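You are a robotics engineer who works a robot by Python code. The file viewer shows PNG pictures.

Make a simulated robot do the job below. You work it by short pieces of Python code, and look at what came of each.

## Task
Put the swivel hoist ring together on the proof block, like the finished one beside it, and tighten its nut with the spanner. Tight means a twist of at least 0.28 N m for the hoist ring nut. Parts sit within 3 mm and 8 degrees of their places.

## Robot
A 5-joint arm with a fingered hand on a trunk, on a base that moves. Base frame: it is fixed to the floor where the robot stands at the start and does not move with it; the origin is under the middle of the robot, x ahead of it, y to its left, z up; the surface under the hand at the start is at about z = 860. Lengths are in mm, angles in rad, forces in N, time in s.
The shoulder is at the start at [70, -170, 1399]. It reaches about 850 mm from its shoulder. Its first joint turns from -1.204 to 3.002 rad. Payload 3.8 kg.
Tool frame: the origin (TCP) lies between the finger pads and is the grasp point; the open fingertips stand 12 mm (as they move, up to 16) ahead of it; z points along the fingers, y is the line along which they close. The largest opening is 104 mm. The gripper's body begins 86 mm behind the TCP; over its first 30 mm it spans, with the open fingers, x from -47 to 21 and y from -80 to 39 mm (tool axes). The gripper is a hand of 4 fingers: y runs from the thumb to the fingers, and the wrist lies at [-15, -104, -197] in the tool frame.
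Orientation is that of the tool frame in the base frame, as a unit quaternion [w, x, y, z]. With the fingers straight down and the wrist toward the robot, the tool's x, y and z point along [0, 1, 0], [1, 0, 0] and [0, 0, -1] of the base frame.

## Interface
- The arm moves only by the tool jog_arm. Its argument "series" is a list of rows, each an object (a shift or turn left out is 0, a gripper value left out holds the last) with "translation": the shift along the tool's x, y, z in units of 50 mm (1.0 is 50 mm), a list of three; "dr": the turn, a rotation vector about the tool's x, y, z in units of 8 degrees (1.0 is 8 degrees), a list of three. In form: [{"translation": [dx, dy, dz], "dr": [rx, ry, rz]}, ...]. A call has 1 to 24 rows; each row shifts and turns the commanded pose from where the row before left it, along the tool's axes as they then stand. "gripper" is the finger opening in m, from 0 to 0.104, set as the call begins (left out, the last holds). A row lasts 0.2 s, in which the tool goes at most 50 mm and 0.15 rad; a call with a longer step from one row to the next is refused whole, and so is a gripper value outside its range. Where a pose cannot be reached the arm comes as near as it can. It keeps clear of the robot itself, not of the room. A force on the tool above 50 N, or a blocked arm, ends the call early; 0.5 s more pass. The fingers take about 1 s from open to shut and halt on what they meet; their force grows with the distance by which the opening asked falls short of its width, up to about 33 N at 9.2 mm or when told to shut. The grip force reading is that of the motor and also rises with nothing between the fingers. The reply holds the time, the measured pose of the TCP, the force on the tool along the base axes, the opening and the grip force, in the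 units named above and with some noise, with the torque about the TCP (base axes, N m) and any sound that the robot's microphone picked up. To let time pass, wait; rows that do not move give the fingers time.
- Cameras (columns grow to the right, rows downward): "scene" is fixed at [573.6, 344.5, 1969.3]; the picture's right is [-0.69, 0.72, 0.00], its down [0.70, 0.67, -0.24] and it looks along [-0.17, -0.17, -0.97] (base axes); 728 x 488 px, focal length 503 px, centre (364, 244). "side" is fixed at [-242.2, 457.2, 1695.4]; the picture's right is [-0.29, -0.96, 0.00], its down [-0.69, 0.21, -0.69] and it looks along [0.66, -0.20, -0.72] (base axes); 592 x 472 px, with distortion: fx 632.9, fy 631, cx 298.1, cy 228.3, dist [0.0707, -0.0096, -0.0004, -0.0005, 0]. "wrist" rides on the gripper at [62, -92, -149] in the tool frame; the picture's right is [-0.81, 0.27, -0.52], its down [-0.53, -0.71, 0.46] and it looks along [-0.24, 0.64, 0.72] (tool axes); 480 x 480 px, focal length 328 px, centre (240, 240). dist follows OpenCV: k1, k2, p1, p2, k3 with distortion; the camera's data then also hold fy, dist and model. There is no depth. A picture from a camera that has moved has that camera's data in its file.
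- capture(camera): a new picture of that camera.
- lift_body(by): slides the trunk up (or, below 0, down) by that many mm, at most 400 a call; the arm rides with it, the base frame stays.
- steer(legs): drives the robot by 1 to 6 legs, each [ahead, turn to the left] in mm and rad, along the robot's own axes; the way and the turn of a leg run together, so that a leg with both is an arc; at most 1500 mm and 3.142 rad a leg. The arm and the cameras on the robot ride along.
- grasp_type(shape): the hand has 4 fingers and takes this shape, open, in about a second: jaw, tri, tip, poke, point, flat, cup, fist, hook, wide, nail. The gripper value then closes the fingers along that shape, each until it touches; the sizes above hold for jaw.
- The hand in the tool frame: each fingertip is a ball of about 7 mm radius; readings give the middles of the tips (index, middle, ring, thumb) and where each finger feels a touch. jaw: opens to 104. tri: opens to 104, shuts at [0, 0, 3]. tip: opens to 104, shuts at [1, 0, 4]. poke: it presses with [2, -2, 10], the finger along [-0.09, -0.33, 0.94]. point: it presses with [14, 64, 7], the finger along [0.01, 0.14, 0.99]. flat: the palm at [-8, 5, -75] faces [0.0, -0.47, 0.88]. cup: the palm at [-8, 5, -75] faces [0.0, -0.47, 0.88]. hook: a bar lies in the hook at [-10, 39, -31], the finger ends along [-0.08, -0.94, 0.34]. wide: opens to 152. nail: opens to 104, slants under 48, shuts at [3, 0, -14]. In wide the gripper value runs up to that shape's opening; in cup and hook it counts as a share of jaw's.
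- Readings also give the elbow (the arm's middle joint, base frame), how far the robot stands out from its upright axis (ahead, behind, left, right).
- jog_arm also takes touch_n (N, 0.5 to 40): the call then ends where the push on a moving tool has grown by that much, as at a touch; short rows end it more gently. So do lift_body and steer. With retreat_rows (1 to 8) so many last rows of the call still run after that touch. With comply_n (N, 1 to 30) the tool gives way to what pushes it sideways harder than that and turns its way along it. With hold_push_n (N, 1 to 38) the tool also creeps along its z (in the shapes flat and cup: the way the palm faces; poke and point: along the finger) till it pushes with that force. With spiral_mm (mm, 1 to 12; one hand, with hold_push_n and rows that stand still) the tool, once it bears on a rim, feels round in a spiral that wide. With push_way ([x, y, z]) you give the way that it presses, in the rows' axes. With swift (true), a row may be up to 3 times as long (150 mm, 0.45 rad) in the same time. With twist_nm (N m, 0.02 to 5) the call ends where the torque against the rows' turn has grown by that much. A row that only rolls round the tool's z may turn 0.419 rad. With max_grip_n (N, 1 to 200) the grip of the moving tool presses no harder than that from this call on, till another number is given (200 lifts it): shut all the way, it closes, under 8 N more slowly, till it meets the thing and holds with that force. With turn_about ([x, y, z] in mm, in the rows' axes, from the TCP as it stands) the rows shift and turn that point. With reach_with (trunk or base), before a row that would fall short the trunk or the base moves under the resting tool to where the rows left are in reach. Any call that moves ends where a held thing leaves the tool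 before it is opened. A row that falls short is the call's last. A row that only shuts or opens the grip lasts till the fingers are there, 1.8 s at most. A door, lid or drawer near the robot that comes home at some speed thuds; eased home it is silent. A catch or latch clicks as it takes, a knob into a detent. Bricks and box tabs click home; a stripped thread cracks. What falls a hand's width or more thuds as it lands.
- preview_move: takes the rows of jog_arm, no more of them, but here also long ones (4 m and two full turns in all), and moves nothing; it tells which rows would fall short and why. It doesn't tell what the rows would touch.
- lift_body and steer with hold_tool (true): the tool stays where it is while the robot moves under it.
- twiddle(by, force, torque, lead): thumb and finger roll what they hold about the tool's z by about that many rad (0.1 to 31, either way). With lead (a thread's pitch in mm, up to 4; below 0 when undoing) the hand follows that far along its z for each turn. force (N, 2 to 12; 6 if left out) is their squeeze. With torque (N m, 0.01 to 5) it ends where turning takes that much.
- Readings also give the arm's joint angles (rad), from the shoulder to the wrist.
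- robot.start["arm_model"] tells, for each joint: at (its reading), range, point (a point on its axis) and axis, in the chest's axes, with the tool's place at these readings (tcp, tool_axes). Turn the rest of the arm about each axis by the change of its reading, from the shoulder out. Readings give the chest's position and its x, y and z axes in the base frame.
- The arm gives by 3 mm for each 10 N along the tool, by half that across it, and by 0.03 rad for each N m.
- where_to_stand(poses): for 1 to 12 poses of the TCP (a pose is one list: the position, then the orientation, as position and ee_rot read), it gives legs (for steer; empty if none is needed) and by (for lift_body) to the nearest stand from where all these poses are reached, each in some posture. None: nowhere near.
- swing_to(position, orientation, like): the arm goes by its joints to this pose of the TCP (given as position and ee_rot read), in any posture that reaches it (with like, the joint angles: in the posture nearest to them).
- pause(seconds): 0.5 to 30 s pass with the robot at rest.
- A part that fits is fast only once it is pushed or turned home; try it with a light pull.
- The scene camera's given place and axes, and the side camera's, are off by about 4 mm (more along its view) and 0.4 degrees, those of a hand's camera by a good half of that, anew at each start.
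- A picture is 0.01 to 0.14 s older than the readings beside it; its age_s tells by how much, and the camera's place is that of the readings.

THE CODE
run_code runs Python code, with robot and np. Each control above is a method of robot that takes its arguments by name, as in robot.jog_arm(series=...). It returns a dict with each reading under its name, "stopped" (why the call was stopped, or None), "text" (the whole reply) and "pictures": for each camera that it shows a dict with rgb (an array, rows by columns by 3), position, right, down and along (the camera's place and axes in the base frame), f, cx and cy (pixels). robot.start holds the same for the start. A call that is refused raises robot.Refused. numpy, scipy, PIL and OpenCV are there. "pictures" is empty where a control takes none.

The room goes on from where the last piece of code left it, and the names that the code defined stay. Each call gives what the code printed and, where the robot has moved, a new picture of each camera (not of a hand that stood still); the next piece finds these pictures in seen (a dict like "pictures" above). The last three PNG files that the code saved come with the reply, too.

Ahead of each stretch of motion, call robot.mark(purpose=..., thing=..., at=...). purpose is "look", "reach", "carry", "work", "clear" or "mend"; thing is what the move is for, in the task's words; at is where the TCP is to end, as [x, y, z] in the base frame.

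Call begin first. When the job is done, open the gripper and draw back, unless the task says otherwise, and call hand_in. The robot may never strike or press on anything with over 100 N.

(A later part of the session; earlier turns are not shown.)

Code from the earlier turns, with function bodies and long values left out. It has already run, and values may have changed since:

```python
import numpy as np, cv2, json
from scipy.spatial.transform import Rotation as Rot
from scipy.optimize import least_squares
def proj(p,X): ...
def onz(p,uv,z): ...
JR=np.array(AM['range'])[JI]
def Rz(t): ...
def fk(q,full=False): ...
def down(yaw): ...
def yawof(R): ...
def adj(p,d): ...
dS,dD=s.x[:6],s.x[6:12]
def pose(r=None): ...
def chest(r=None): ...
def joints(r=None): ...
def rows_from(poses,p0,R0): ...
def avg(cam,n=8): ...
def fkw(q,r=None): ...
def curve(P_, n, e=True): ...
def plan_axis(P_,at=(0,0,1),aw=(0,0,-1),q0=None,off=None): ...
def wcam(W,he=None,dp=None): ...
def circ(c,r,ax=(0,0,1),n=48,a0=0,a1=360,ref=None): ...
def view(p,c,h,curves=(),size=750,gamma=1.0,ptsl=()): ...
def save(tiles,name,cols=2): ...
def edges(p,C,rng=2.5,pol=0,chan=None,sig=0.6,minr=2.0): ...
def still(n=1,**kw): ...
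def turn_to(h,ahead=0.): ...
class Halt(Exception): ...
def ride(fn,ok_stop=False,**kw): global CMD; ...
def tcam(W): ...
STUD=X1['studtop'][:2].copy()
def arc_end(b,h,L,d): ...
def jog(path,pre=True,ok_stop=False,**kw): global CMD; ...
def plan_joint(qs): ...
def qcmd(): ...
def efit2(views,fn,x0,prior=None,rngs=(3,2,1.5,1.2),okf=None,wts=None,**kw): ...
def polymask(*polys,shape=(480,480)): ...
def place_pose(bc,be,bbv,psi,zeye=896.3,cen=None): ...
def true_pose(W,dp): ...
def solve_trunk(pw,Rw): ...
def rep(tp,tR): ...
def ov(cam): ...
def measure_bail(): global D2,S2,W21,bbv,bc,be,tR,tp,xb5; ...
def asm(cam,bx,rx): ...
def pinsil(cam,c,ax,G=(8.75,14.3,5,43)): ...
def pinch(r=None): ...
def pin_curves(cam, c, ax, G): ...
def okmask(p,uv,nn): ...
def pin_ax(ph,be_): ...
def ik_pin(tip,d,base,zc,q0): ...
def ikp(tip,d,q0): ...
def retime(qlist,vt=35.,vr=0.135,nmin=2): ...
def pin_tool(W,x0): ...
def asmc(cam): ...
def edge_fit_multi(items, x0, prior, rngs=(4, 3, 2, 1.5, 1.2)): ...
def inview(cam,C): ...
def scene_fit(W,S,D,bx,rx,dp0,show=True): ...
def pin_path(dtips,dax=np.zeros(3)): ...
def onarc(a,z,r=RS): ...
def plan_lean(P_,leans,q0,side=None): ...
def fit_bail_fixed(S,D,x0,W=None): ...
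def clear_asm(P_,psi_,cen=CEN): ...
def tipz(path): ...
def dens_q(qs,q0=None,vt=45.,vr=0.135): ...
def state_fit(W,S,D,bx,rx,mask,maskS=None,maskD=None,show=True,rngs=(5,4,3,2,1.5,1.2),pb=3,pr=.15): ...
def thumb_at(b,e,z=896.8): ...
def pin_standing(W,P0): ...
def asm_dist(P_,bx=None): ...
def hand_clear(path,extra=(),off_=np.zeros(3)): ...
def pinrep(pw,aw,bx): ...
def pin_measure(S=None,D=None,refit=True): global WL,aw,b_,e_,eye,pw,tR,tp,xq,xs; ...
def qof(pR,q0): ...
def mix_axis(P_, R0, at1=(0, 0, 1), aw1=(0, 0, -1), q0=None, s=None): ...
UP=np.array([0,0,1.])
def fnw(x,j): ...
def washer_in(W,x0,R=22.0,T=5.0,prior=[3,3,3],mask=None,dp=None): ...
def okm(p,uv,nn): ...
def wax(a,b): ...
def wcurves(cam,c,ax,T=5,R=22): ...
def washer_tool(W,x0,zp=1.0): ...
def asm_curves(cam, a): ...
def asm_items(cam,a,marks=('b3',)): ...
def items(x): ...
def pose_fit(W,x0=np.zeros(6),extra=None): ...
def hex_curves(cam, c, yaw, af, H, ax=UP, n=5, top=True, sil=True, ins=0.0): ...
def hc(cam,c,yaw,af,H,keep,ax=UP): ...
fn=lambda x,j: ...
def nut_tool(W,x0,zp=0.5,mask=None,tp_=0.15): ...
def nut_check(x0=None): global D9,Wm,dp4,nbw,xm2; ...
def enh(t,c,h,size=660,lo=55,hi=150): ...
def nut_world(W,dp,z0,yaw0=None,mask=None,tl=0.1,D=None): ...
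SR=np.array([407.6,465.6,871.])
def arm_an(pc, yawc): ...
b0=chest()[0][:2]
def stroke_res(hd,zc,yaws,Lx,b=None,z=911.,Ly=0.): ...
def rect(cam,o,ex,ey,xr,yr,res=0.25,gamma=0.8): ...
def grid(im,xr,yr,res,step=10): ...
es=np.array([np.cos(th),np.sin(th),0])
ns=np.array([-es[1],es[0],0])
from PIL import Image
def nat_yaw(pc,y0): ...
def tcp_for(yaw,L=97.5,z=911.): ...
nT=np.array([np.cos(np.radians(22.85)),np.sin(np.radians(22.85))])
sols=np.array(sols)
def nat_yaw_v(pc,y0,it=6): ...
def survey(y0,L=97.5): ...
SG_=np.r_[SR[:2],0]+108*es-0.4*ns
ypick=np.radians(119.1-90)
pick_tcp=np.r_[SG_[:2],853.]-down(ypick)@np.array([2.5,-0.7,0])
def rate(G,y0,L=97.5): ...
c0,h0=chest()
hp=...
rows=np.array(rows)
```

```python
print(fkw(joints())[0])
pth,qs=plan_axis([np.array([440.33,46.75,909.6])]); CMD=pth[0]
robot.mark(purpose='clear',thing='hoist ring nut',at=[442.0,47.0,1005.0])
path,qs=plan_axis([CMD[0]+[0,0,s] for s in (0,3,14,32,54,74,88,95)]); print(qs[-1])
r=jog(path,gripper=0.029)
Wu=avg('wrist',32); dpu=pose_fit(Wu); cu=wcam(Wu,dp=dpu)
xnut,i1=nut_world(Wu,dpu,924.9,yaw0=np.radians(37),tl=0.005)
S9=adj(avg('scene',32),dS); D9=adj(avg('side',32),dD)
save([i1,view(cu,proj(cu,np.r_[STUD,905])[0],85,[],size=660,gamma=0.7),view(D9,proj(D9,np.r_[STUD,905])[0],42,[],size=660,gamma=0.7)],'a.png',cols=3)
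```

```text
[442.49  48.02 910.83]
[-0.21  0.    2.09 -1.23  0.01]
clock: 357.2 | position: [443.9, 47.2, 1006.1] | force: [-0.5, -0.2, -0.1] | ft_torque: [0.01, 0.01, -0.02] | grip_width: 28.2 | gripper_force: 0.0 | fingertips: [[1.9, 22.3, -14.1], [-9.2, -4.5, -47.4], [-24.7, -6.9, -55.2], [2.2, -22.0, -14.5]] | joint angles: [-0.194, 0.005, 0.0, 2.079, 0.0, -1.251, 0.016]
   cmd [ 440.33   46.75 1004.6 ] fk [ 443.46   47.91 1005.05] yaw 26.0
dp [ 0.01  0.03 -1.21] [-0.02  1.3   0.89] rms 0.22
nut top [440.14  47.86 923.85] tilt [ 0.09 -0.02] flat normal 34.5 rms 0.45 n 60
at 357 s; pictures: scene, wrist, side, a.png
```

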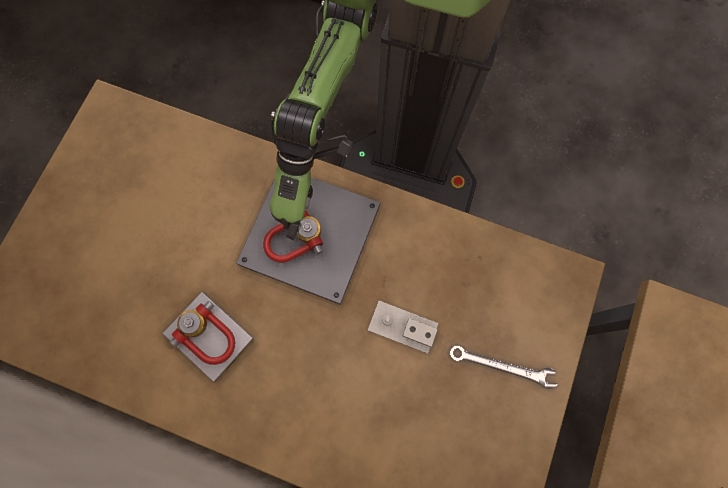

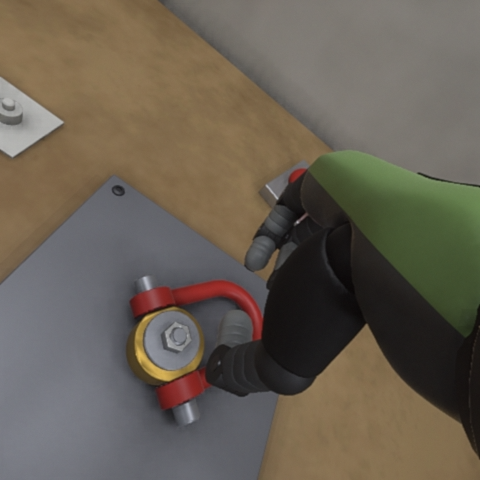

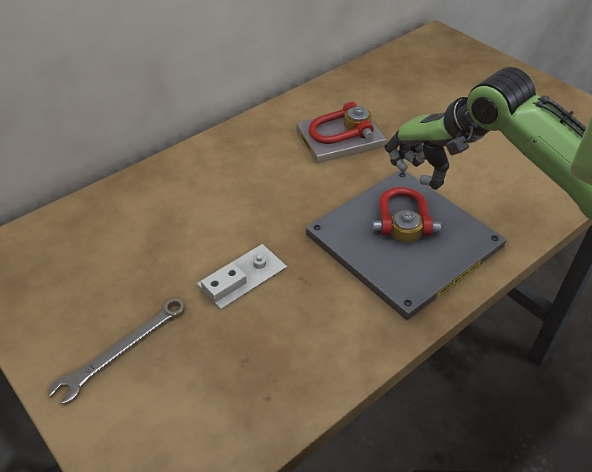

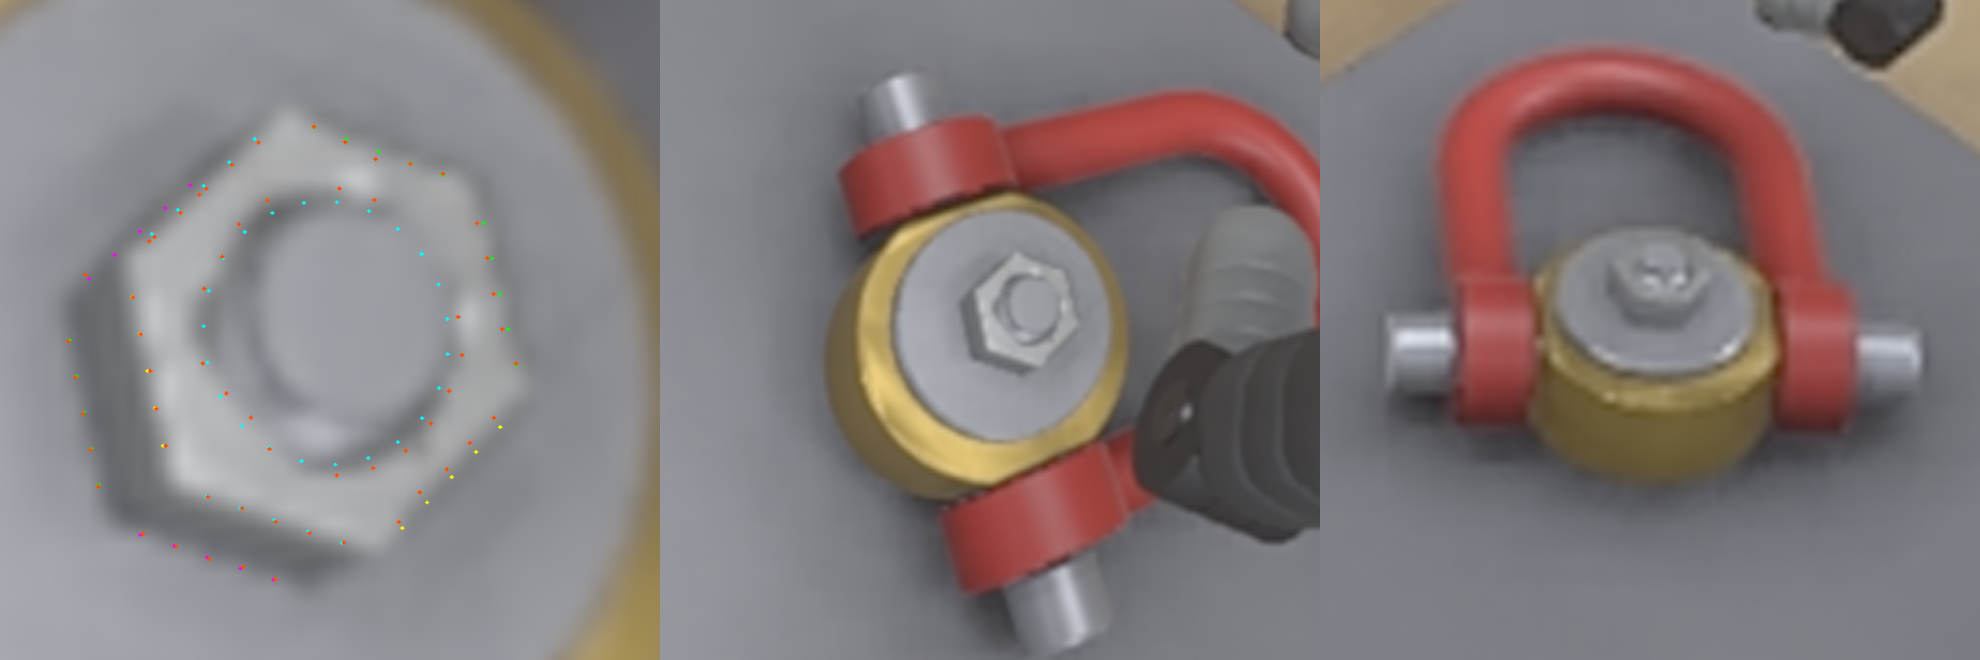

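```python
rows=[]; c0,h0=chest()
with np.errstate(all='ignore'):
  for zc in range(1440,1380,-10):
    for L0 in (-110,-90,-70):
        hs=np.radians(np.arange(85,135,0.1)); B=np.array([arc_end(c0,h0,L0,h-h0)[0] for h in hs]); d=pick_tcp-np.c_[B,np.full(len(hs),zc)]; c,s=np.cos(hs),np.sin(hs)
        o=arm_an(np.c_[c*d[:,0]+s*d[:,1],-s*d[:,0]+c*d[:,1],d[:,2]],ypick-hs); i=np.where(o[4][:-1]*o[4][1:]<0)[0]
        if len(i)==0: continue
        i=i[0]; bp,hp=B[i],hs[i]
        LL,HH=[a.ravel() for a in np.meshgrid(np.arange(-350,-100,4.),np.radians(np.arange(70,115,0.4)))]
        ch=LL*np.sinc((HH-hp)/2/np.pi); G=np.c_[bp[0]+ch*np.cos((HH+hp)/2),bp[1]+ch*np.sin((HH+hp)/2),HH,np.full(len(LL),zc)]
        ok,R_,Q=rate(G,20)
        k=np.where(ok,np.abs(R_).max(1)+1.5*np.abs(R_[:,0]),99); j=k.argmin(); rows.append([k[j],zc,L0,np.degrees(hp),o[2][i],LL[j],*G[j,:2],np.degrees(HH[j]),*R_[j,::2],*Q[j,0]])
rows=np.array(rows); print(rows[np.argsort(rows[:,0])][:14].round(2))
```

```text
[[   0.98 1420.   -110.    116.3     0.65 -182.     16.97 -268.25   92.8    -0.11    0.78   -0.09   -0.8    -0.89    1.      2.03   -1.11]
 [   1.18 1430.   -110.    117.7     0.58 -214.     37.37 -296.26   97.6    -0.47    0.21   -0.19    0.06   -0.85    0.93    2.01   -1.15]
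 [   1.55 1410.   -110.    115.1     0.71 -154.      2.1  -242.59   88.8     0.05    1.48    0.4    -1.1    -0.93    1.08    2.06   -1.07]
 [   1.81 1410.    -90.    113.7     0.85 -178.     12.89 -248.88   90.8    -0.48    1.09    0.29   -0.78   -0.95    1.07    2.07   -1.1 ]
 [   1.98 1400.   -110.    114.      0.77 -126.    -10.57 -216.17   84.4     0.03    1.92    0.5    -1.94   -0.97    1.16    2.08   -1.04]
 [   2.03 1420.    -90.    114.8     0.8  -202.     26.83 -270.6    94.4    -0.81    0.28   -0.27   -0.57   -0.91    0.99    2.05   -1.13]
 [   2.11 1400.    -90.    112.7     0.9  -154.      0.5  -226.5    86.8    -0.29    1.68    0.48   -1.53   -0.98    1.14    2.1    -1.07]
 [   2.72 1390.   -110.    112.9     0.81 -106.    -18.64 -196.94   81.2     0.01    2.72    1.15   -2.05   -1.01    1.25    2.11   -1.02]
 [   2.8  1390.    -90.    111.7     0.94 -130.     -9.86 -203.54   82.8    -0.36    2.24    0.71   -2.25   -1.02    1.23    2.12   -1.05]
 [   3.53 1440.   -110.    119.4     0.49 -238.     56.56 -315.71  101.2    -1.41   -0.95   -0.98    0.05   -0.82    0.86    1.99   -1.18]
 [   3.68 1430.    -90.    116.      0.75 -226.     44.39 -291.06   98.8    -1.47   -0.29   -0.16    0.62   -0.89    0.93    2.03   -1.16]
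 [   4.8  1410.    -70.    112.8     0.98 -186.     18.8  -239.93   90.8    -1.92   -0.28   -0.93   -1.78   -0.97    1.05    2.1    -1.11]
 [   4.85 1400.    -70.    111.8     1.02 -162.      6.96 -217.47   87.2    -1.94    0.44   -0.32   -1.91   -1.03    1.14    2.12   -1.08]
 [   5.61 1440.    -90.    117.3     0.68 -250.     64.32 -310.22  103.2    -2.24   -0.92   -0.08    1.73   -0.88    0.87    2.01   -1.18]]
at 357 s; pictures: none, as the robot has not moved
```

```python
robot.mark(purpose='reach',thing='spanner',at=[float(v) for v in pick_tcp])
r=turn_to(np.radians(114.2),-90.)
c,h=chest(); zs=np.arange(1360,1484,0.5); o=arm_an((pick_tcp-np.c_[np.tile(c[:2],(len(zs),1)),zs])@Rz(h),np.full(len(zs),ypick-h)); i=np.nanargmin(np.abs(o[4])); zc1=zs[i]; print(zc1,[v[i] for v in o])
```

```text
clock: 361.2 | position: [-49.4, 363.7, 1004.2] | force: [0.3, 0.3, 0.2] | ft_torque: [0.0, -0.01, -0.01] | grip_width: 28.2 | gripper_force: 0.0 | fingertips: [[1.9, 22.3, -14.1], [-9.2, -4.5, -47.4], [-24.7, -6.9, -55.2], [2.2, -22.0, -14.5]] | joint angles: [-0.192, 0.003, 0.0, 2.077, 0.0, -1.25, 0.016]
   chest [ -25.4  -77.5 1482.1] heading 113.50 cmd [ -46.81  361.73 1003.9 ] fk [ -48.89  365.41 1004.41]
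1406.5 [np.float64(0.27667359584945483), np.float64(0.6527738735145422), np.float64(0.860451934998626), np.float64(-0.9189660766093855), np.float64(0.02428724348439894), array([ 172.15, -375.68, -251.26])]
at 361 s; pictures: scene, wrist, side
```

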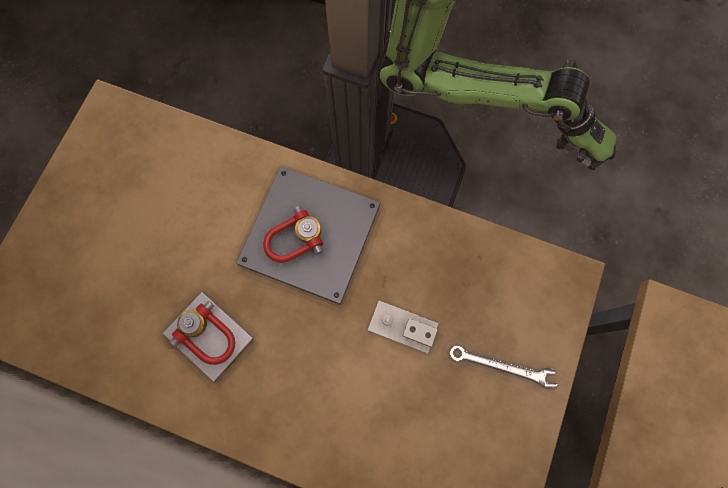

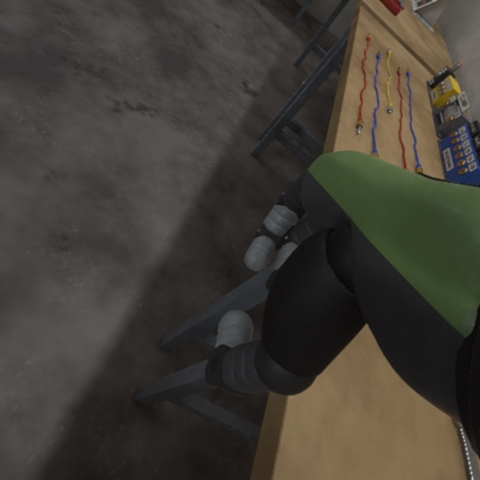

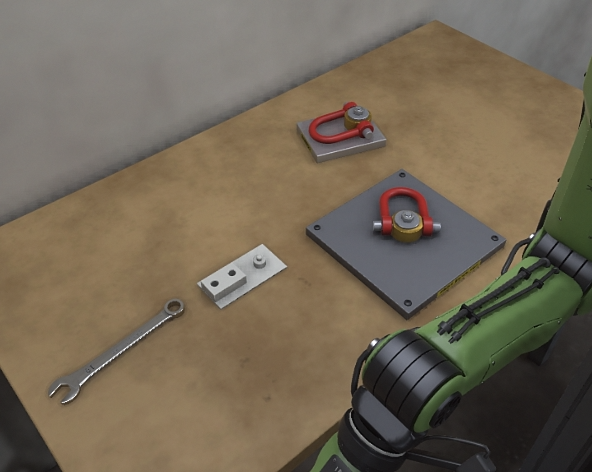

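```python
r=ride(robot.lift_body,by=float(zc1-chest()[0][2]))
def ik6(pw,Rw,q0,pt=(0,0,0),w=(300,300,300),base=None):
    c,h=chest() if base is None else base; Rb=Rz(h); pt=np.array(pt,float); w=np.array(w,float)
    def f(q):
        P_,R=fk(q); return np.r_[30*(Rb@(P_+R@pt)+c-pw),w*Rot.from_matrix(Rw.T@Rb@R).as_rotvec()]
    s=least_squares(f,np.clip(q0,JR[:,0]+1e-3,JR[:,1]-1e-3),bounds=(JR[:,0],JR[:,1])); P_,R=fk(s.x)
    return s.x,np.degrees(Rot.from_matrix(Rw.T@Rb@R).as_rotvec()),np.linalg.norm(s.fun[:3])/30
def plan6(Ps,Rs,q0=None,pt=(0,0,0),w=(300,300,300),show=True):
    q=qcmd() if q0 is None else q0; qs=[];es_=[]
    for p,R in zip(Ps,Rs):
        q,e,d=ik6(np.array(p,float),R,q,pt,w); qs.append(q); es_.append(e)
        if d>0.3: raise Halt('ik6 %s %.1f'%(p,d))
    if show: print('orient. resid',np.round(es_,1).tolist())
    return plan_joint(qs),qs
qp,e,d=ik6(pick_tcp,down(ypick),np.array([0.27,0.65,0.86,-1.0,1.6])); print(qp,e,d)
qa,e,d=ik6(pick_tcp+[0,0,22],down(ypick),qp); print(qa,e,d)
q0=qcmd(); print(q0)
for hgt in (70,100):
    qm,e,d=ik6(pick_tcp+[-15,-10,hgt],down(ypick+0.25),qa); print(qm,e,d)
    qs=retime([q0,qm,qa],vt=42.); path=plan_joint(qs)
    for (p,R),q in zip(path,qs): print(p.round(0),'yaw %.0f tilt %.0f'%(np.degrees(yawof(R)),np.degrees(np.arccos(-R[2,2]))),q)
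```

```text
clock: 362.7 | position: [-48.6, 365.3, 930.3] | force: [-0.8, -0.1, -0.1] | ft_torque: [-0.01, -0.02, 0.01] | grip_width: 28.2 | gripper_force: 0.0 | fingertips: [[1.9, 22.3, -14.1], [-9.2, -4.5, -47.4], [-24.7, -6.9, -55.2], [2.2, -22.0, -14.5]] | joint angles: [-0.192, 0.002, 0.0, 2.077, 0.0, -1.25, 0.014]
   chest [ -24.7  -77.4 1407. ] heading 113.44 cmd [-45.62 361.85 928.8 ] fk [-47.99 365.38 929.3 ]
[ 0.28  0.65  0.86 -1.02  1.32] [ 0.09  0.04 -0.03] 0.0003383786247740132
[ 0.24  0.67  0.98 -1.12  1.34] [-1.31 -0.59  0.38] 0.005042253778856576
[-0.21  0.    2.09 -1.23  0.01]
[ 0.05  0.75  1.34 -1.21  1.27] [-7.06 -3.3   2.17] 0.026324298429206486
[-27. 374. 914.] yaw 109 tilt 2 [-0.19  0.06  2.03 -1.23  0.11]
[ -3. 388. 899.] yaw 104 tilt 4 [-0.17  0.13  1.96 -1.23  0.22]
[ 24. 404. 886.] yaw 98 tilt 5 [-0.14  0.2   1.89 -1.22  0.34]
[ 53. 422. 876.] yaw 92 tilt 7 [-0.11  0.26  1.81 -1.22  0.45]
[ 86. 441. 869.] yaw 86 tilt 7 [-0.08  0.33  1.74 -1.21  0.57]
[120. 460. 865.] yaw 79 tilt 7 [-0.06  0.39  1.66 -1.21  0.68]
[155. 478. 863.] yaw 72 tilt 7 [-0.03  0.45  1.58 -1.2   0.79]
[191. 496. 865.] yaw 65 tilt 6 [ 0.01  0.5   1.51 -1.2   0.89]
[226. 512. 868.] yaw 58 tilt 6 [ 0.04  0.55  1.43 -1.19  0.99]
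[261. 527. 873.] yaw 52 tilt 5 [ 0.07  0.6   1.35 -1.18  1.08]
[294. 539. 878.] yaw 45 tilt 4 [ 0.11  0.63  1.26 -1.17  1.16]
[322. 549. 882.] yaw 39 tilt 3 [ 0.14  0.66  1.18 -1.16  1.24]
[345. 555. 883.] yaw 34 tilt 3 [ 0.19  0.68  1.09 -1.14  1.3 ]
[357. 558. 875.] yaw 29 tilt 1 [ 0.24  0.67  0.98 -1.12  1.34]
[ 0.04  0.79  1.44 -1.3   1.29] [-8.79 -4.41  2.86] 0.03546025992592712
[-25. 373. 915.] yaw 109 tilt 2 [-0.19  0.07  2.03 -1.24  0.11]
[ -1. 387. 903.] yaw 104 tilt 4 [-0.17  0.14  1.97 -1.24  0.22]
[ 27. 403. 892.] yaw 98 tilt 6 [-0.14  0.2   1.91 -1.25  0.34]
[ 57. 421. 884.] yaw 92 tilt 7 [-0.12  0.27  1.84 -1.25  0.46]
[ 90. 440. 879.] yaw 85 tilt 7 [-0.09  0.34  1.77 -1.25  0.57]
[124. 459. 876.] yaw 78 tilt 8 [-0.06  0.4   1.7  -1.25  0.68]
[159. 478. 876.] yaw 72 tilt 7 [-0.03  0.46  1.63 -1.25  0.79]
[194. 496. 878.] yaw 65 tilt 7 [-0.    0.52  1.55 -1.25  0.89]
[229. 513. 882.] yaw 58 tilt 6 [ 0.03  0.57  1.47 -1.24  0.99]
[263. 528. 887.] yaw 51 tilt 5 [ 0.07  0.61  1.39 -1.23  1.08]
[295. 540. 891.] yaw 45 tilt 5 [ 0.1   0.65  1.31 -1.21  1.17]
[324. 550. 893.] yaw 39 tilt 4 [ 0.14  0.68  1.21 -1.19  1.24]
[347. 556. 890.] yaw 33 tilt 3 [ 0.18  0.69  1.11 -1.16  1.3 ]
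[357. 558. 875.] yaw 29 tilt 1 [ 0.24  0.67  0.98 -1.12  1.34]
at 363 s; pictures: scene, wrist, side
```

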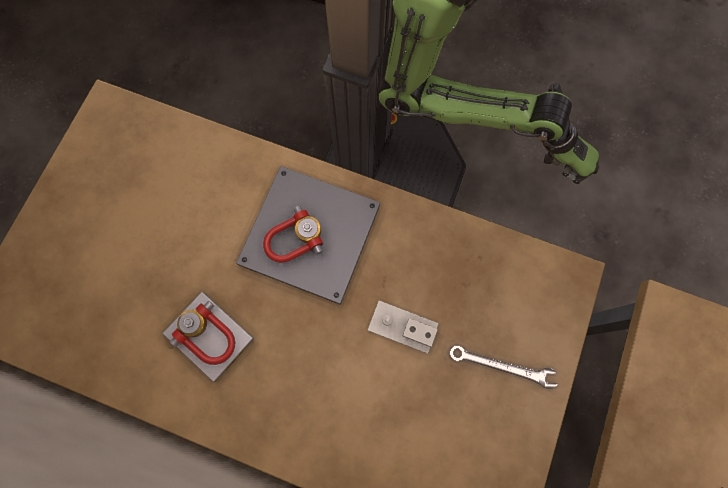

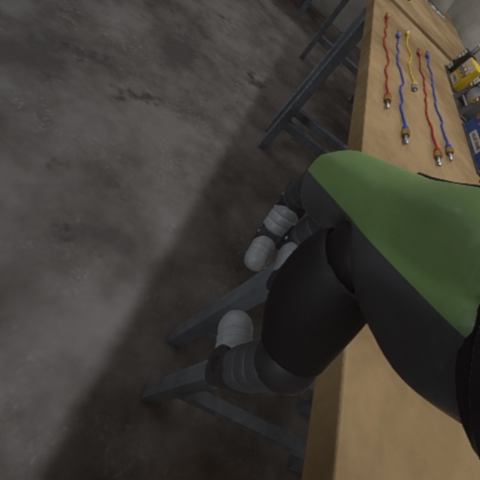

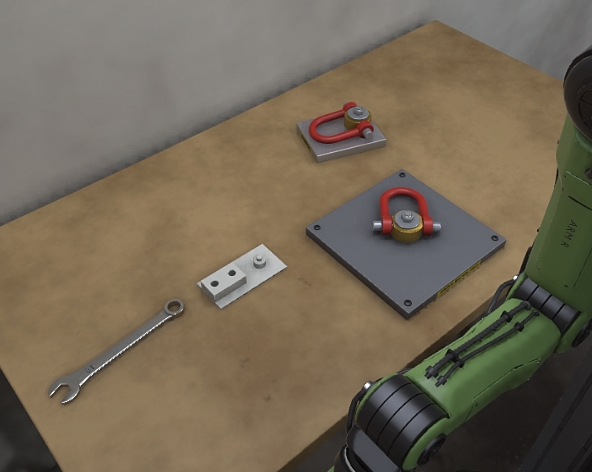

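```python
pa=pick_tcp+[0,0,22]; y0_=yawof(CMD[1])
P_=curve([CMD[0],CMD[0]+[150,75,0],pa+[-25,-10,55],pa],14)
Ls=np.cumsum(np.linalg.norm(np.diff(np.vstack([CMD[0],P_])[:,:2],axis=0),axis=1)); s=Ls/Ls[-1]; s=0.6*s+0.4*np.arange(1,15)/14
path,qs=plan6(P_,[down(y0_+(ypick-y0_)*t) for t in s])
print([round(np.linalg.norm(r['dr'])*0.1396,3) for r in rows_from(path,*CMD)],[round(np.linalg.norm(r['translation'])*50) for r in rows_from(path,*CMD)],[round(p[2]) for p,R in path])
r=jog(path)
Ws0=avg('wrist',24); S9=adj(avg('scene',24),dS); D9=adj(avg('side',24),dD); print(chest())
xr=(-25,235); yr=(-30,30); res=0.14
ims=[grid(rect(c_,np.r_[SR[:2],867.5],es,ns,xr,yr,res),xr,yr,res) for c_ in (wcam(Ws0),S9,D9)]
Image.fromarray(np.vstack(ims)).save('a.png')
```

```text
orient. resid [[0.1, 0.5, -0.3], [0.2, 0.7, -0.5], [0.3, 0.7, -0.4], [0.3, 0.4, -0.3], [0.0, 0.0, -0.0], [-0.5, -0.4, 0.3], [-1.3, -0.9, 0.6], [-2.3, -1.3, 0.9], [-3.1, -1.5, 1.0], [-3.7, -1.7, 1.1], [-3.9, -1.7, 1.1], [-3.6, -1.5, 1.0], [-2.7, -1.2, 0.8], [-1.3, -0.6, 0.4]]
[np.float64(0.076), np.float64(0.09), np.float64(0.103), np.float64(0.113), np.float64(0.121), np.float64(0.127), np.float64(0.129), np.float64(0.128), np.float64(0.124), np.float64(0.118), np.float64(0.109), np.float64(0.098), np.float64(0.085), np.float64(0.067)] [20, 26, 31, 35, 38, 40, 41, 41, 40, 38, 35, 31, 26, 20] [929, 929, 929, 928, 928, 927, 925, 923, 920, 915, 909, 900, 889, 875]
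clock: 366.7 | position: [355.2, 555.9, 874.4] | force: [-0.1, 0.3, -0.7] | ft_torque: [0.0, 0.04, 0.01] | grip_width: 28.2 | gripper_force: 0.1 | fingertips: [[1.9, 22.3, -14.1], [-9.2, -4.5, -47.4], [-24.7, -6.9, -55.2], [2.2, -22.0, -14.5]] | joint angles: [0.246, 0.67, 0.0, 0.974, 0.0, -1.131, 1.339]
   cmd [356.92 558.14 875.  ] fk [355.54 556.27 873.79] yaw 28.4
(array([ -24.4,  -77.4, 1407. ]), np.float64(1.9800344845026903))
at 367 s; pictures: scene, wrist, side, a.png
```

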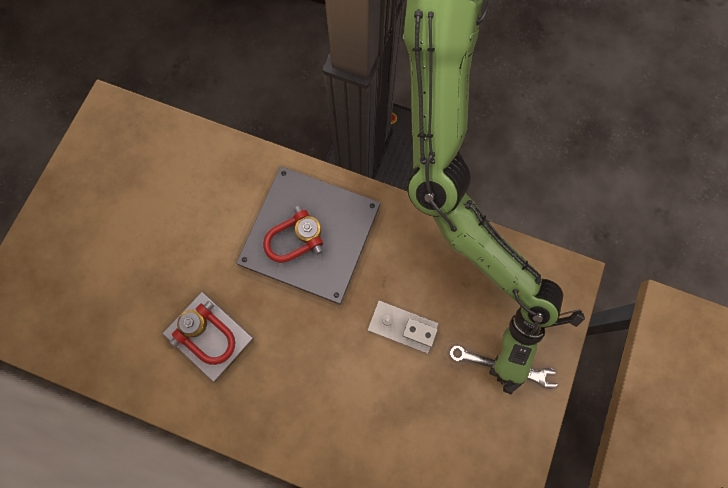

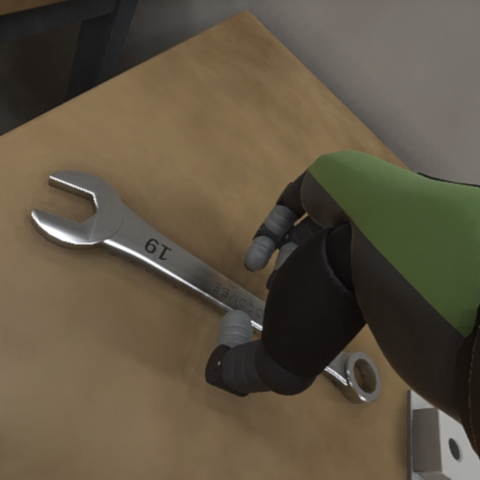

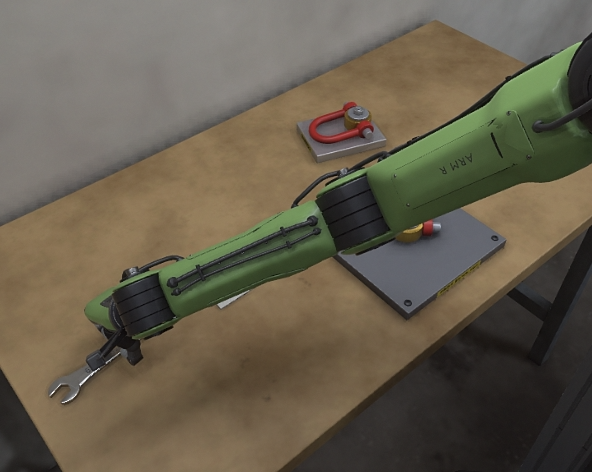

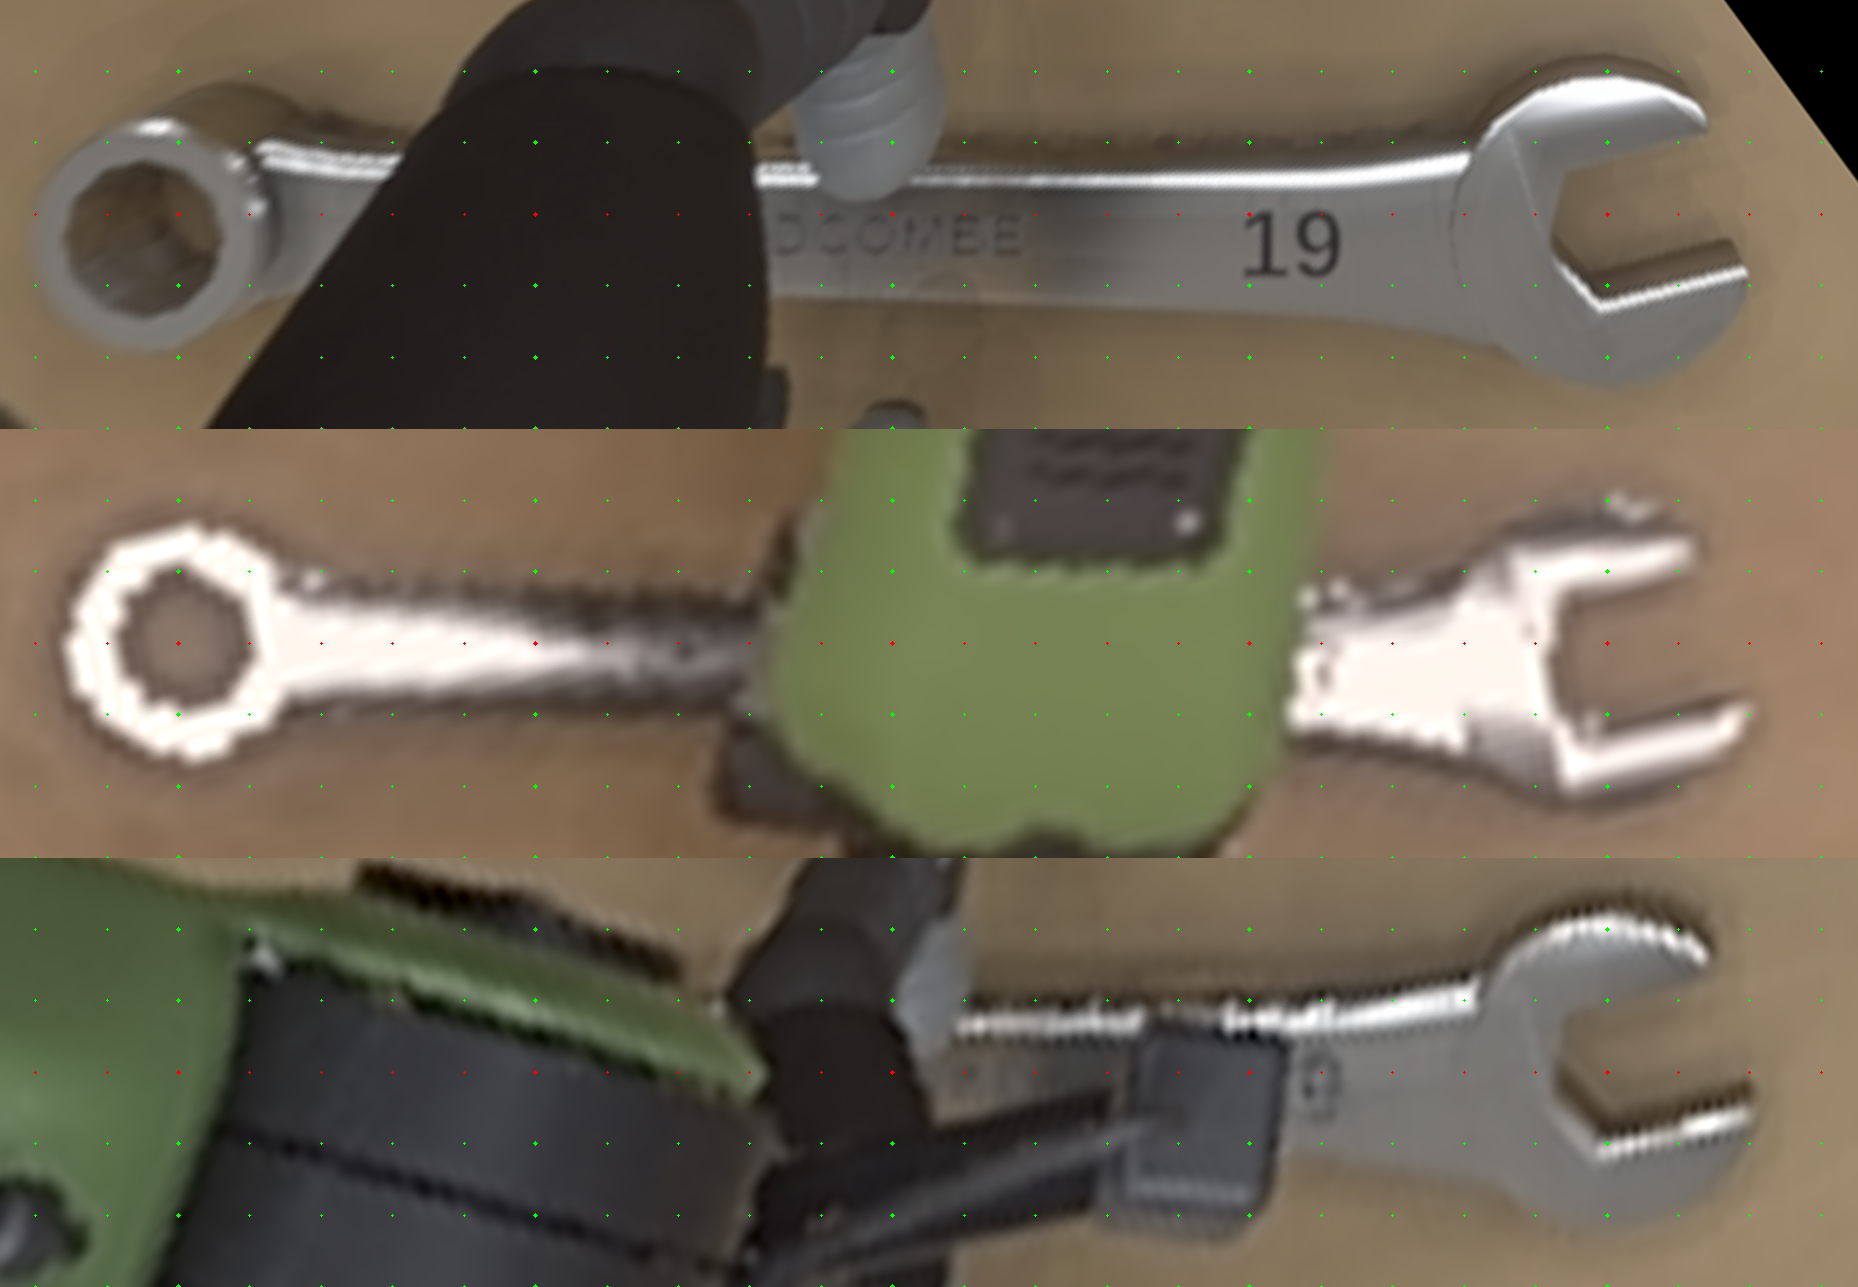

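```python
tp,tR=pose(); g=np.r_[SR[:2],0]+108*es-3*ns
d=g-(tp+tR@np.array([2.2,0,0]))*[1,1,0]; print(d)
seq=((0.8,4),(1,10),(1,15),(1,18),(1,19.5),(1,21),(1,22.5),(1,24))
path,qs=plan6([CMD[0]+d*f+[0,0,-s] for f,s in seq],[down(ypick+np.radians(0.4))]*len(seq))
r=jog(path,touch_n=2.5,ok_stop=True); print(r['stopped'],pose()[1])
Ws1=avg('wrist',24); v=wcam(Ws1)
im=grid(rect(v,np.r_[SR[:2],867.5],es,ns,xr,yr,res),xr,yr,res)
Image.fromarray(im).save('a.png')
```

```text
[3.21 3.42 0.  ]
orient. resid [[-1.1, -0.5, 0.3], [-0.7, -0.3, 0.2], [-0.4, -0.2, 0.1], [-0.2, -0.1, 0.1], [-0.1, -0.0, 0.0], [-0.0, -0.0, 0.0], [0.1, 0.0, -0.0], [0.2, 0.1, -0.1]]
clock: 368.8 | position: [359.4, 560.5, 854.7] | force: [-0.3, 0.6, 2.1] | ft_torque: [0.01, 0.0, 0.01] | grip_width: 28.6 | gripper_force: 0.1 | fingertips: [[2.6, 21.2, -13.8], [-9.2, -4.5, -47.4], [-24.7, -6.9, -55.2], [2.2, -22.0, -14.5]] | touch: [[5.6, 18.0, -6.0], -, -, -] | joint angles: [0.305, 0.651, 0.0, 0.822, 0.0, -1.018, 1.302] | stopped in row 8: the force on the tool changed by as much as was asked; the commanded pose now lies on the row's line, as far along as the tool got
   cmd [360.13 561.55 853.79] fk [359.85 560.39 853.79] yaw 29.1
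stopped in row 8: the force on the tool changed by as much as was asked; the commanded pose now lies on the row's line, as far along as the tool got [[-0.49  0.87 -0.  ]
 [ 0.87  0.49 -0.02]
 [-0.01 -0.01 -1.  ]]
at 369 s; pictures: scene, wrist, side, a.png
```

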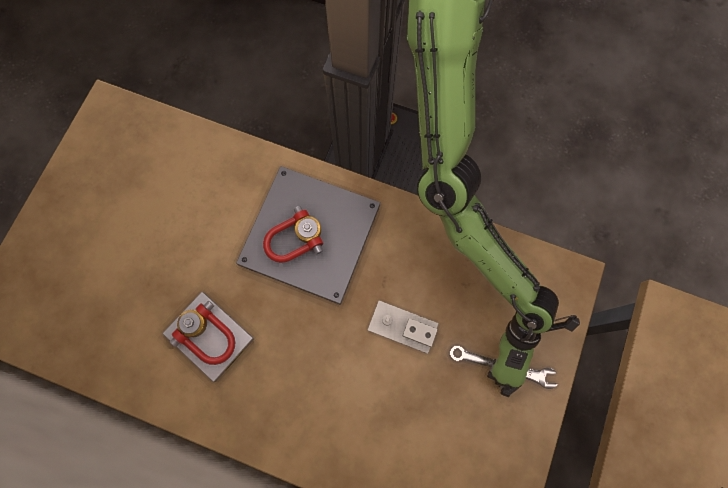

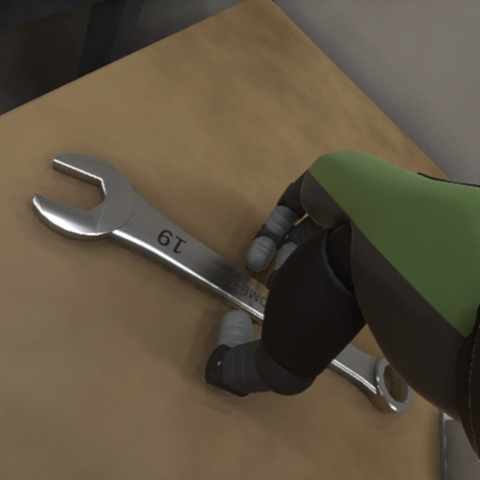

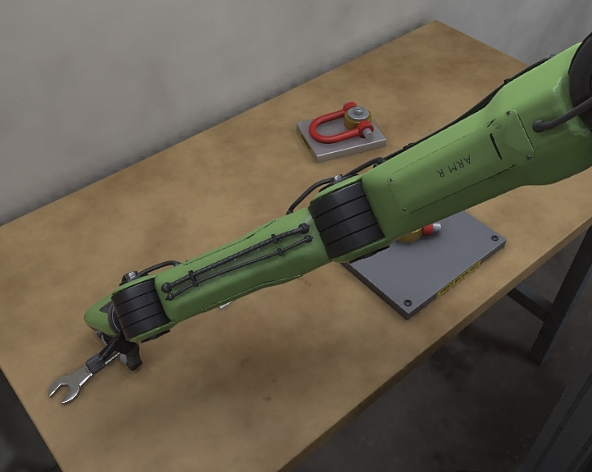

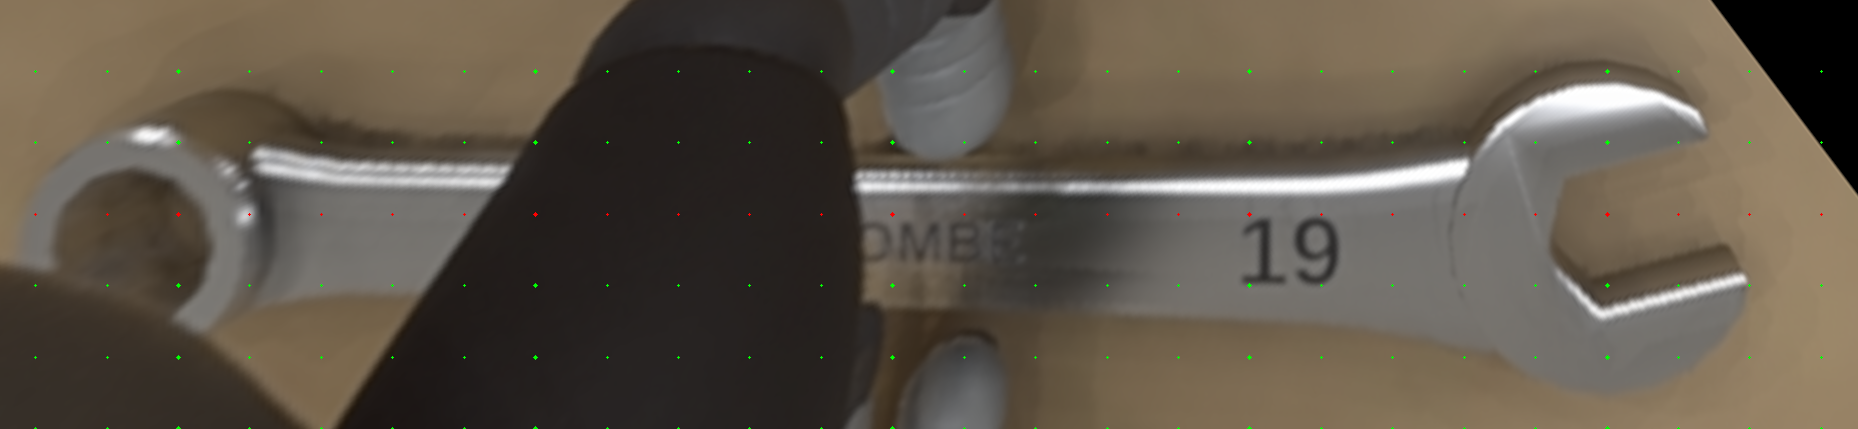

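```python
r=still(7,gripper=0.0,hold_push_n=3,max_grip_n=7.5)
Ws2=avg('wrist',24); v=wcam(Ws2); print(fkw(joints())[0],chest())
im=grid(rect(v,np.r_[SR[:2],867.5],es,ns,xr,yr,res),xr,yr,res)
Image.fromarray(im).save('a.png')
```

```text
clock: 371.6 | position: [356.4, 559.5, 852.5] | force: [0.7, -0.8, 2.7] | mean force: [0.47, -1.47, 3.52] | ft_torque: [0.04, 0.02, -0.01] | grip_width: 14.6 | gripper_force: 7.1 | fingertips: [[2.9, 13.8, -14.4], [-8.3, -3.2, -59.2], [-25.9, -5.0, -65.7], [2.6, -14.8, -15.9]] | touch: [[4.5, 9.3, -12.7], -, -, [3.0, -10.3, -12.4]] | joint angles: [0.305, 0.649, 0.0, 0.82, 0.0, -1.016, 1.302]
[359.07 559.48 852.54] (array([ -24.7,  -77.9, 1407. ]), np.float64(1.9800344845026903))
at 372 s; pictures: scene, wrist, side, a.png
```

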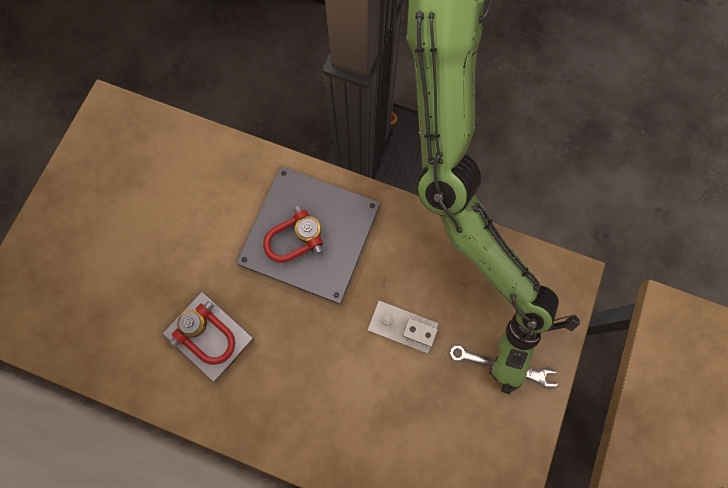

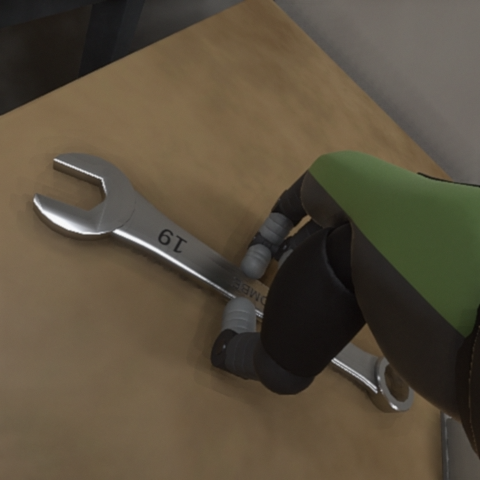

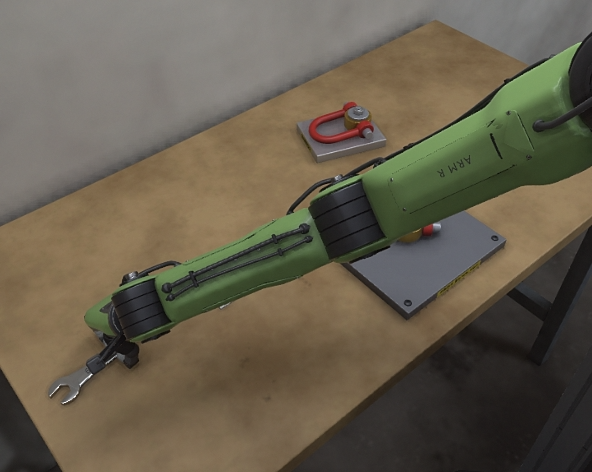

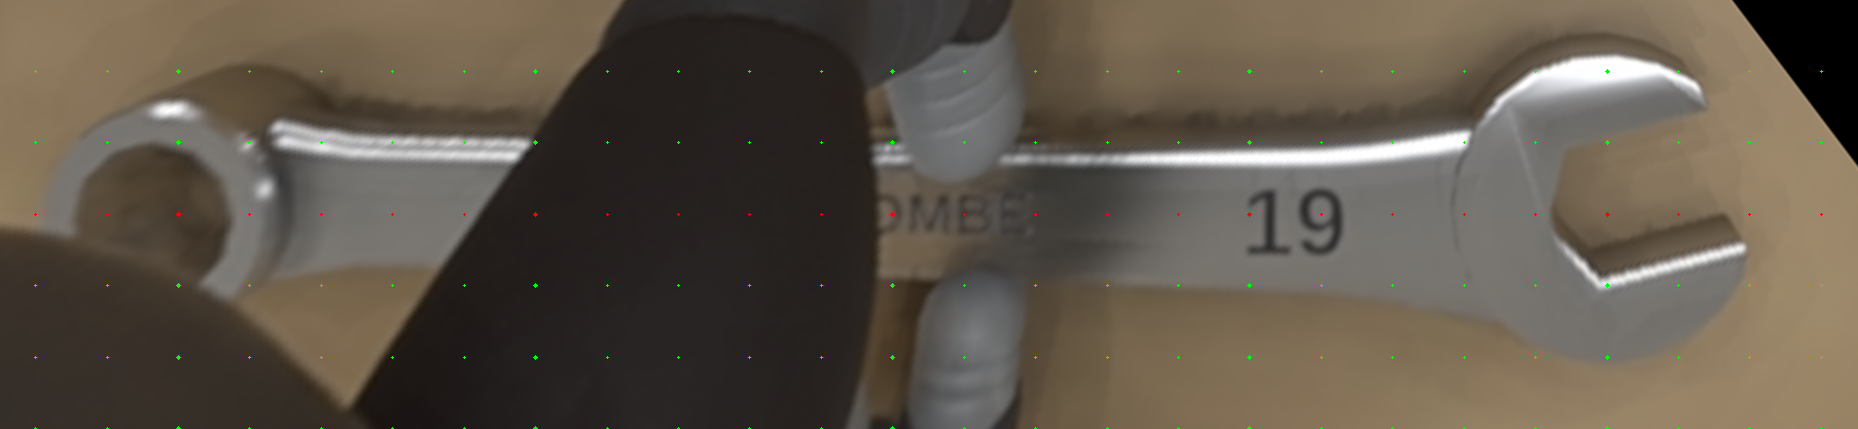

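```python
tp2,tR2=Ws2['tp'],Ws2['tR']; tp2=np.r_[tp2[:2],852.6]
vref=wcam(dict(Ws2,tp=tp2)); v0=wcam(Ws2)
def rpt(s,n,z):
    u=proj(v0,np.r_[SR[:2],867.5]+s*es+n*ns)[0]; return onz(vref,u,z)
def seg(a,b,n=8,m=0.12):
    t=np.linspace(m,1-m,n)[:,None]; return rpt(*a)*(1-t)+rpt(*b)*t
KP={'farV':(199.3,-9.6,867.8),'farT':(219.3,-4.4,866.0),'apex':(192.3,-1.3,868),'nearV':(193.8,9.2,868),'nearT':(213.7,14.7,866.0)}
def poly(pts,n):
    P_=np.array([rpt(*p) for p in pts]); from scipy.interpolate import CubicSpline
    return CubicSpline(np.arange(len(P_)),P_)(np.linspace(0,len(P_)-1,n))
CW=[seg(KP['farV'],KP['farT']),seg(KP['nearV'],KP['nearT']),
    poly([(188,-16.2,867.5),(194,-19.6,867.2),(201,-20.6,866.8),(209,-18.6,866.4),(215,-14,866),(218.5,-8.5,865.7)],14),
    poly([(125,-9.6,866.8),(145,-10.2,866.8),(165,-11.8,866.8),(182,-14.6,866.8)],14),
    seg((194.0,8.0,868),(192.5,1.0,868),5),
    circ(rpt(-3.3,-0.7,871),11.0,n=16,a0=110,a1=300),circ(rpt(-3.3,-0.7,871),15.3,n=10,a0=215,a1=300)]
MS=polymask([(216,330),(226,300),(240,270),(244,240),(270,200),(310,160),(330,148),(480,170),(480,480),(420,400),(385,352),(360,320),(340,345),(320,395),(210,380)])
vref['mask']=MS
def snap(cam,C,rg=2):
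    e,nn,ok=edges(cam,C,rg,minr=1.5); out=[]
    from scipy.ndimage import median_filter
    d=((e-proj(cam,C))*nn).sum(1); t=np.linspace(-1,1,len(C)); k=np.polyfit(t[ok],d[ok],min(2,max(0,ok.sum()//4))); uv=proj(cam,C)+np.polyval(k,t)[:,None]*nn
    return np.array([onz(cam,u,p[2]) for u,p in zip(uv,C)])
CW=[snap(vref,snap(vref,C),1.2) for C in CW]
CT=[(C-tp2)@tR2 for C in CW]
KT={k:(rpt(*v_)-tp2)@tR2 for k,v_ in KP.items()}
jd=(KT['farT']-KT['farV']+KT['nearT']-KT['nearV']); upT=tR2.T@UP; jd-=upT*(jd@upT); jd/=np.linalg.norm(jd)
JC=0.5*(KT['farV']+KT['nearV'])+5.6*jd-3.8*upT; PIN=np.array([3.0,-0.5,-12.3]); RC=(rpt(-3.3,-0.7,871)-tp2)@tR2
print(KT,'jaw centre',JC,'jaw dir',jd,np.degrees(np.arctan2(jd[1],jd[0])),'ring',RC,'up',upT)
def sp_T(x):
    R=Rot.from_rotvec(x[3:]).as_matrix(); return lambda P_:(P_-PIN)@R.T+PIN+x[:3],R
def span_fit(W,x0=np.zeros(6),rngs=(5,3,2,1.2)):
    t=tcam(W); t['mask']=MS
    fn=lambda x,j:[sp_T(np.array(x))[0](C) for C in CT]
    x,e,E=efit2([t],fn,x0,prior=[.7,.7,.5,.05,.1,.1],okf=okmask,rngs=rngs,minr=1.5); T,R=sp_T(x)
    print('spanner shift',x[:3],'roll,pitch,yaw',np.degrees(x[3:]),'rms %.2f'%e,'jaw centre',T(JC))
    return x,view(t,(235,280),215,fn(x,0),size=900,gamma=0.8,ptsl=E[0])
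xsp,im=span_fit(Ws2); save([im],'a.png',cols=1)
```

```text
{'farV': array([ 92.18,   7.81, -16.14]), 'farT': array([112.82,   3.87, -14.51]), 'apex': array([ 85.14,  -0.6 , -16.21]), 'nearV': array([ 86.61, -11.07, -16.13]), 'nearT': array([107.11, -15.44, -14.29])} jaw centre [ 94.92  -2.71 -12.38] jaw dir [ 0.98 -0.2  -0.01] -11.479250933092136 ring [-106.01   -2.85  -17.37] up [-0.01 -0.01 -1.  ]
spanner shift [-0.01  0.01 -0.  ] roll,pitch,yaw [ 0.01  0.01 -0.02] rms 0.19 jaw centre [ 94.91  -2.73 -12.41]
at 372 s; pictures: a.png
```

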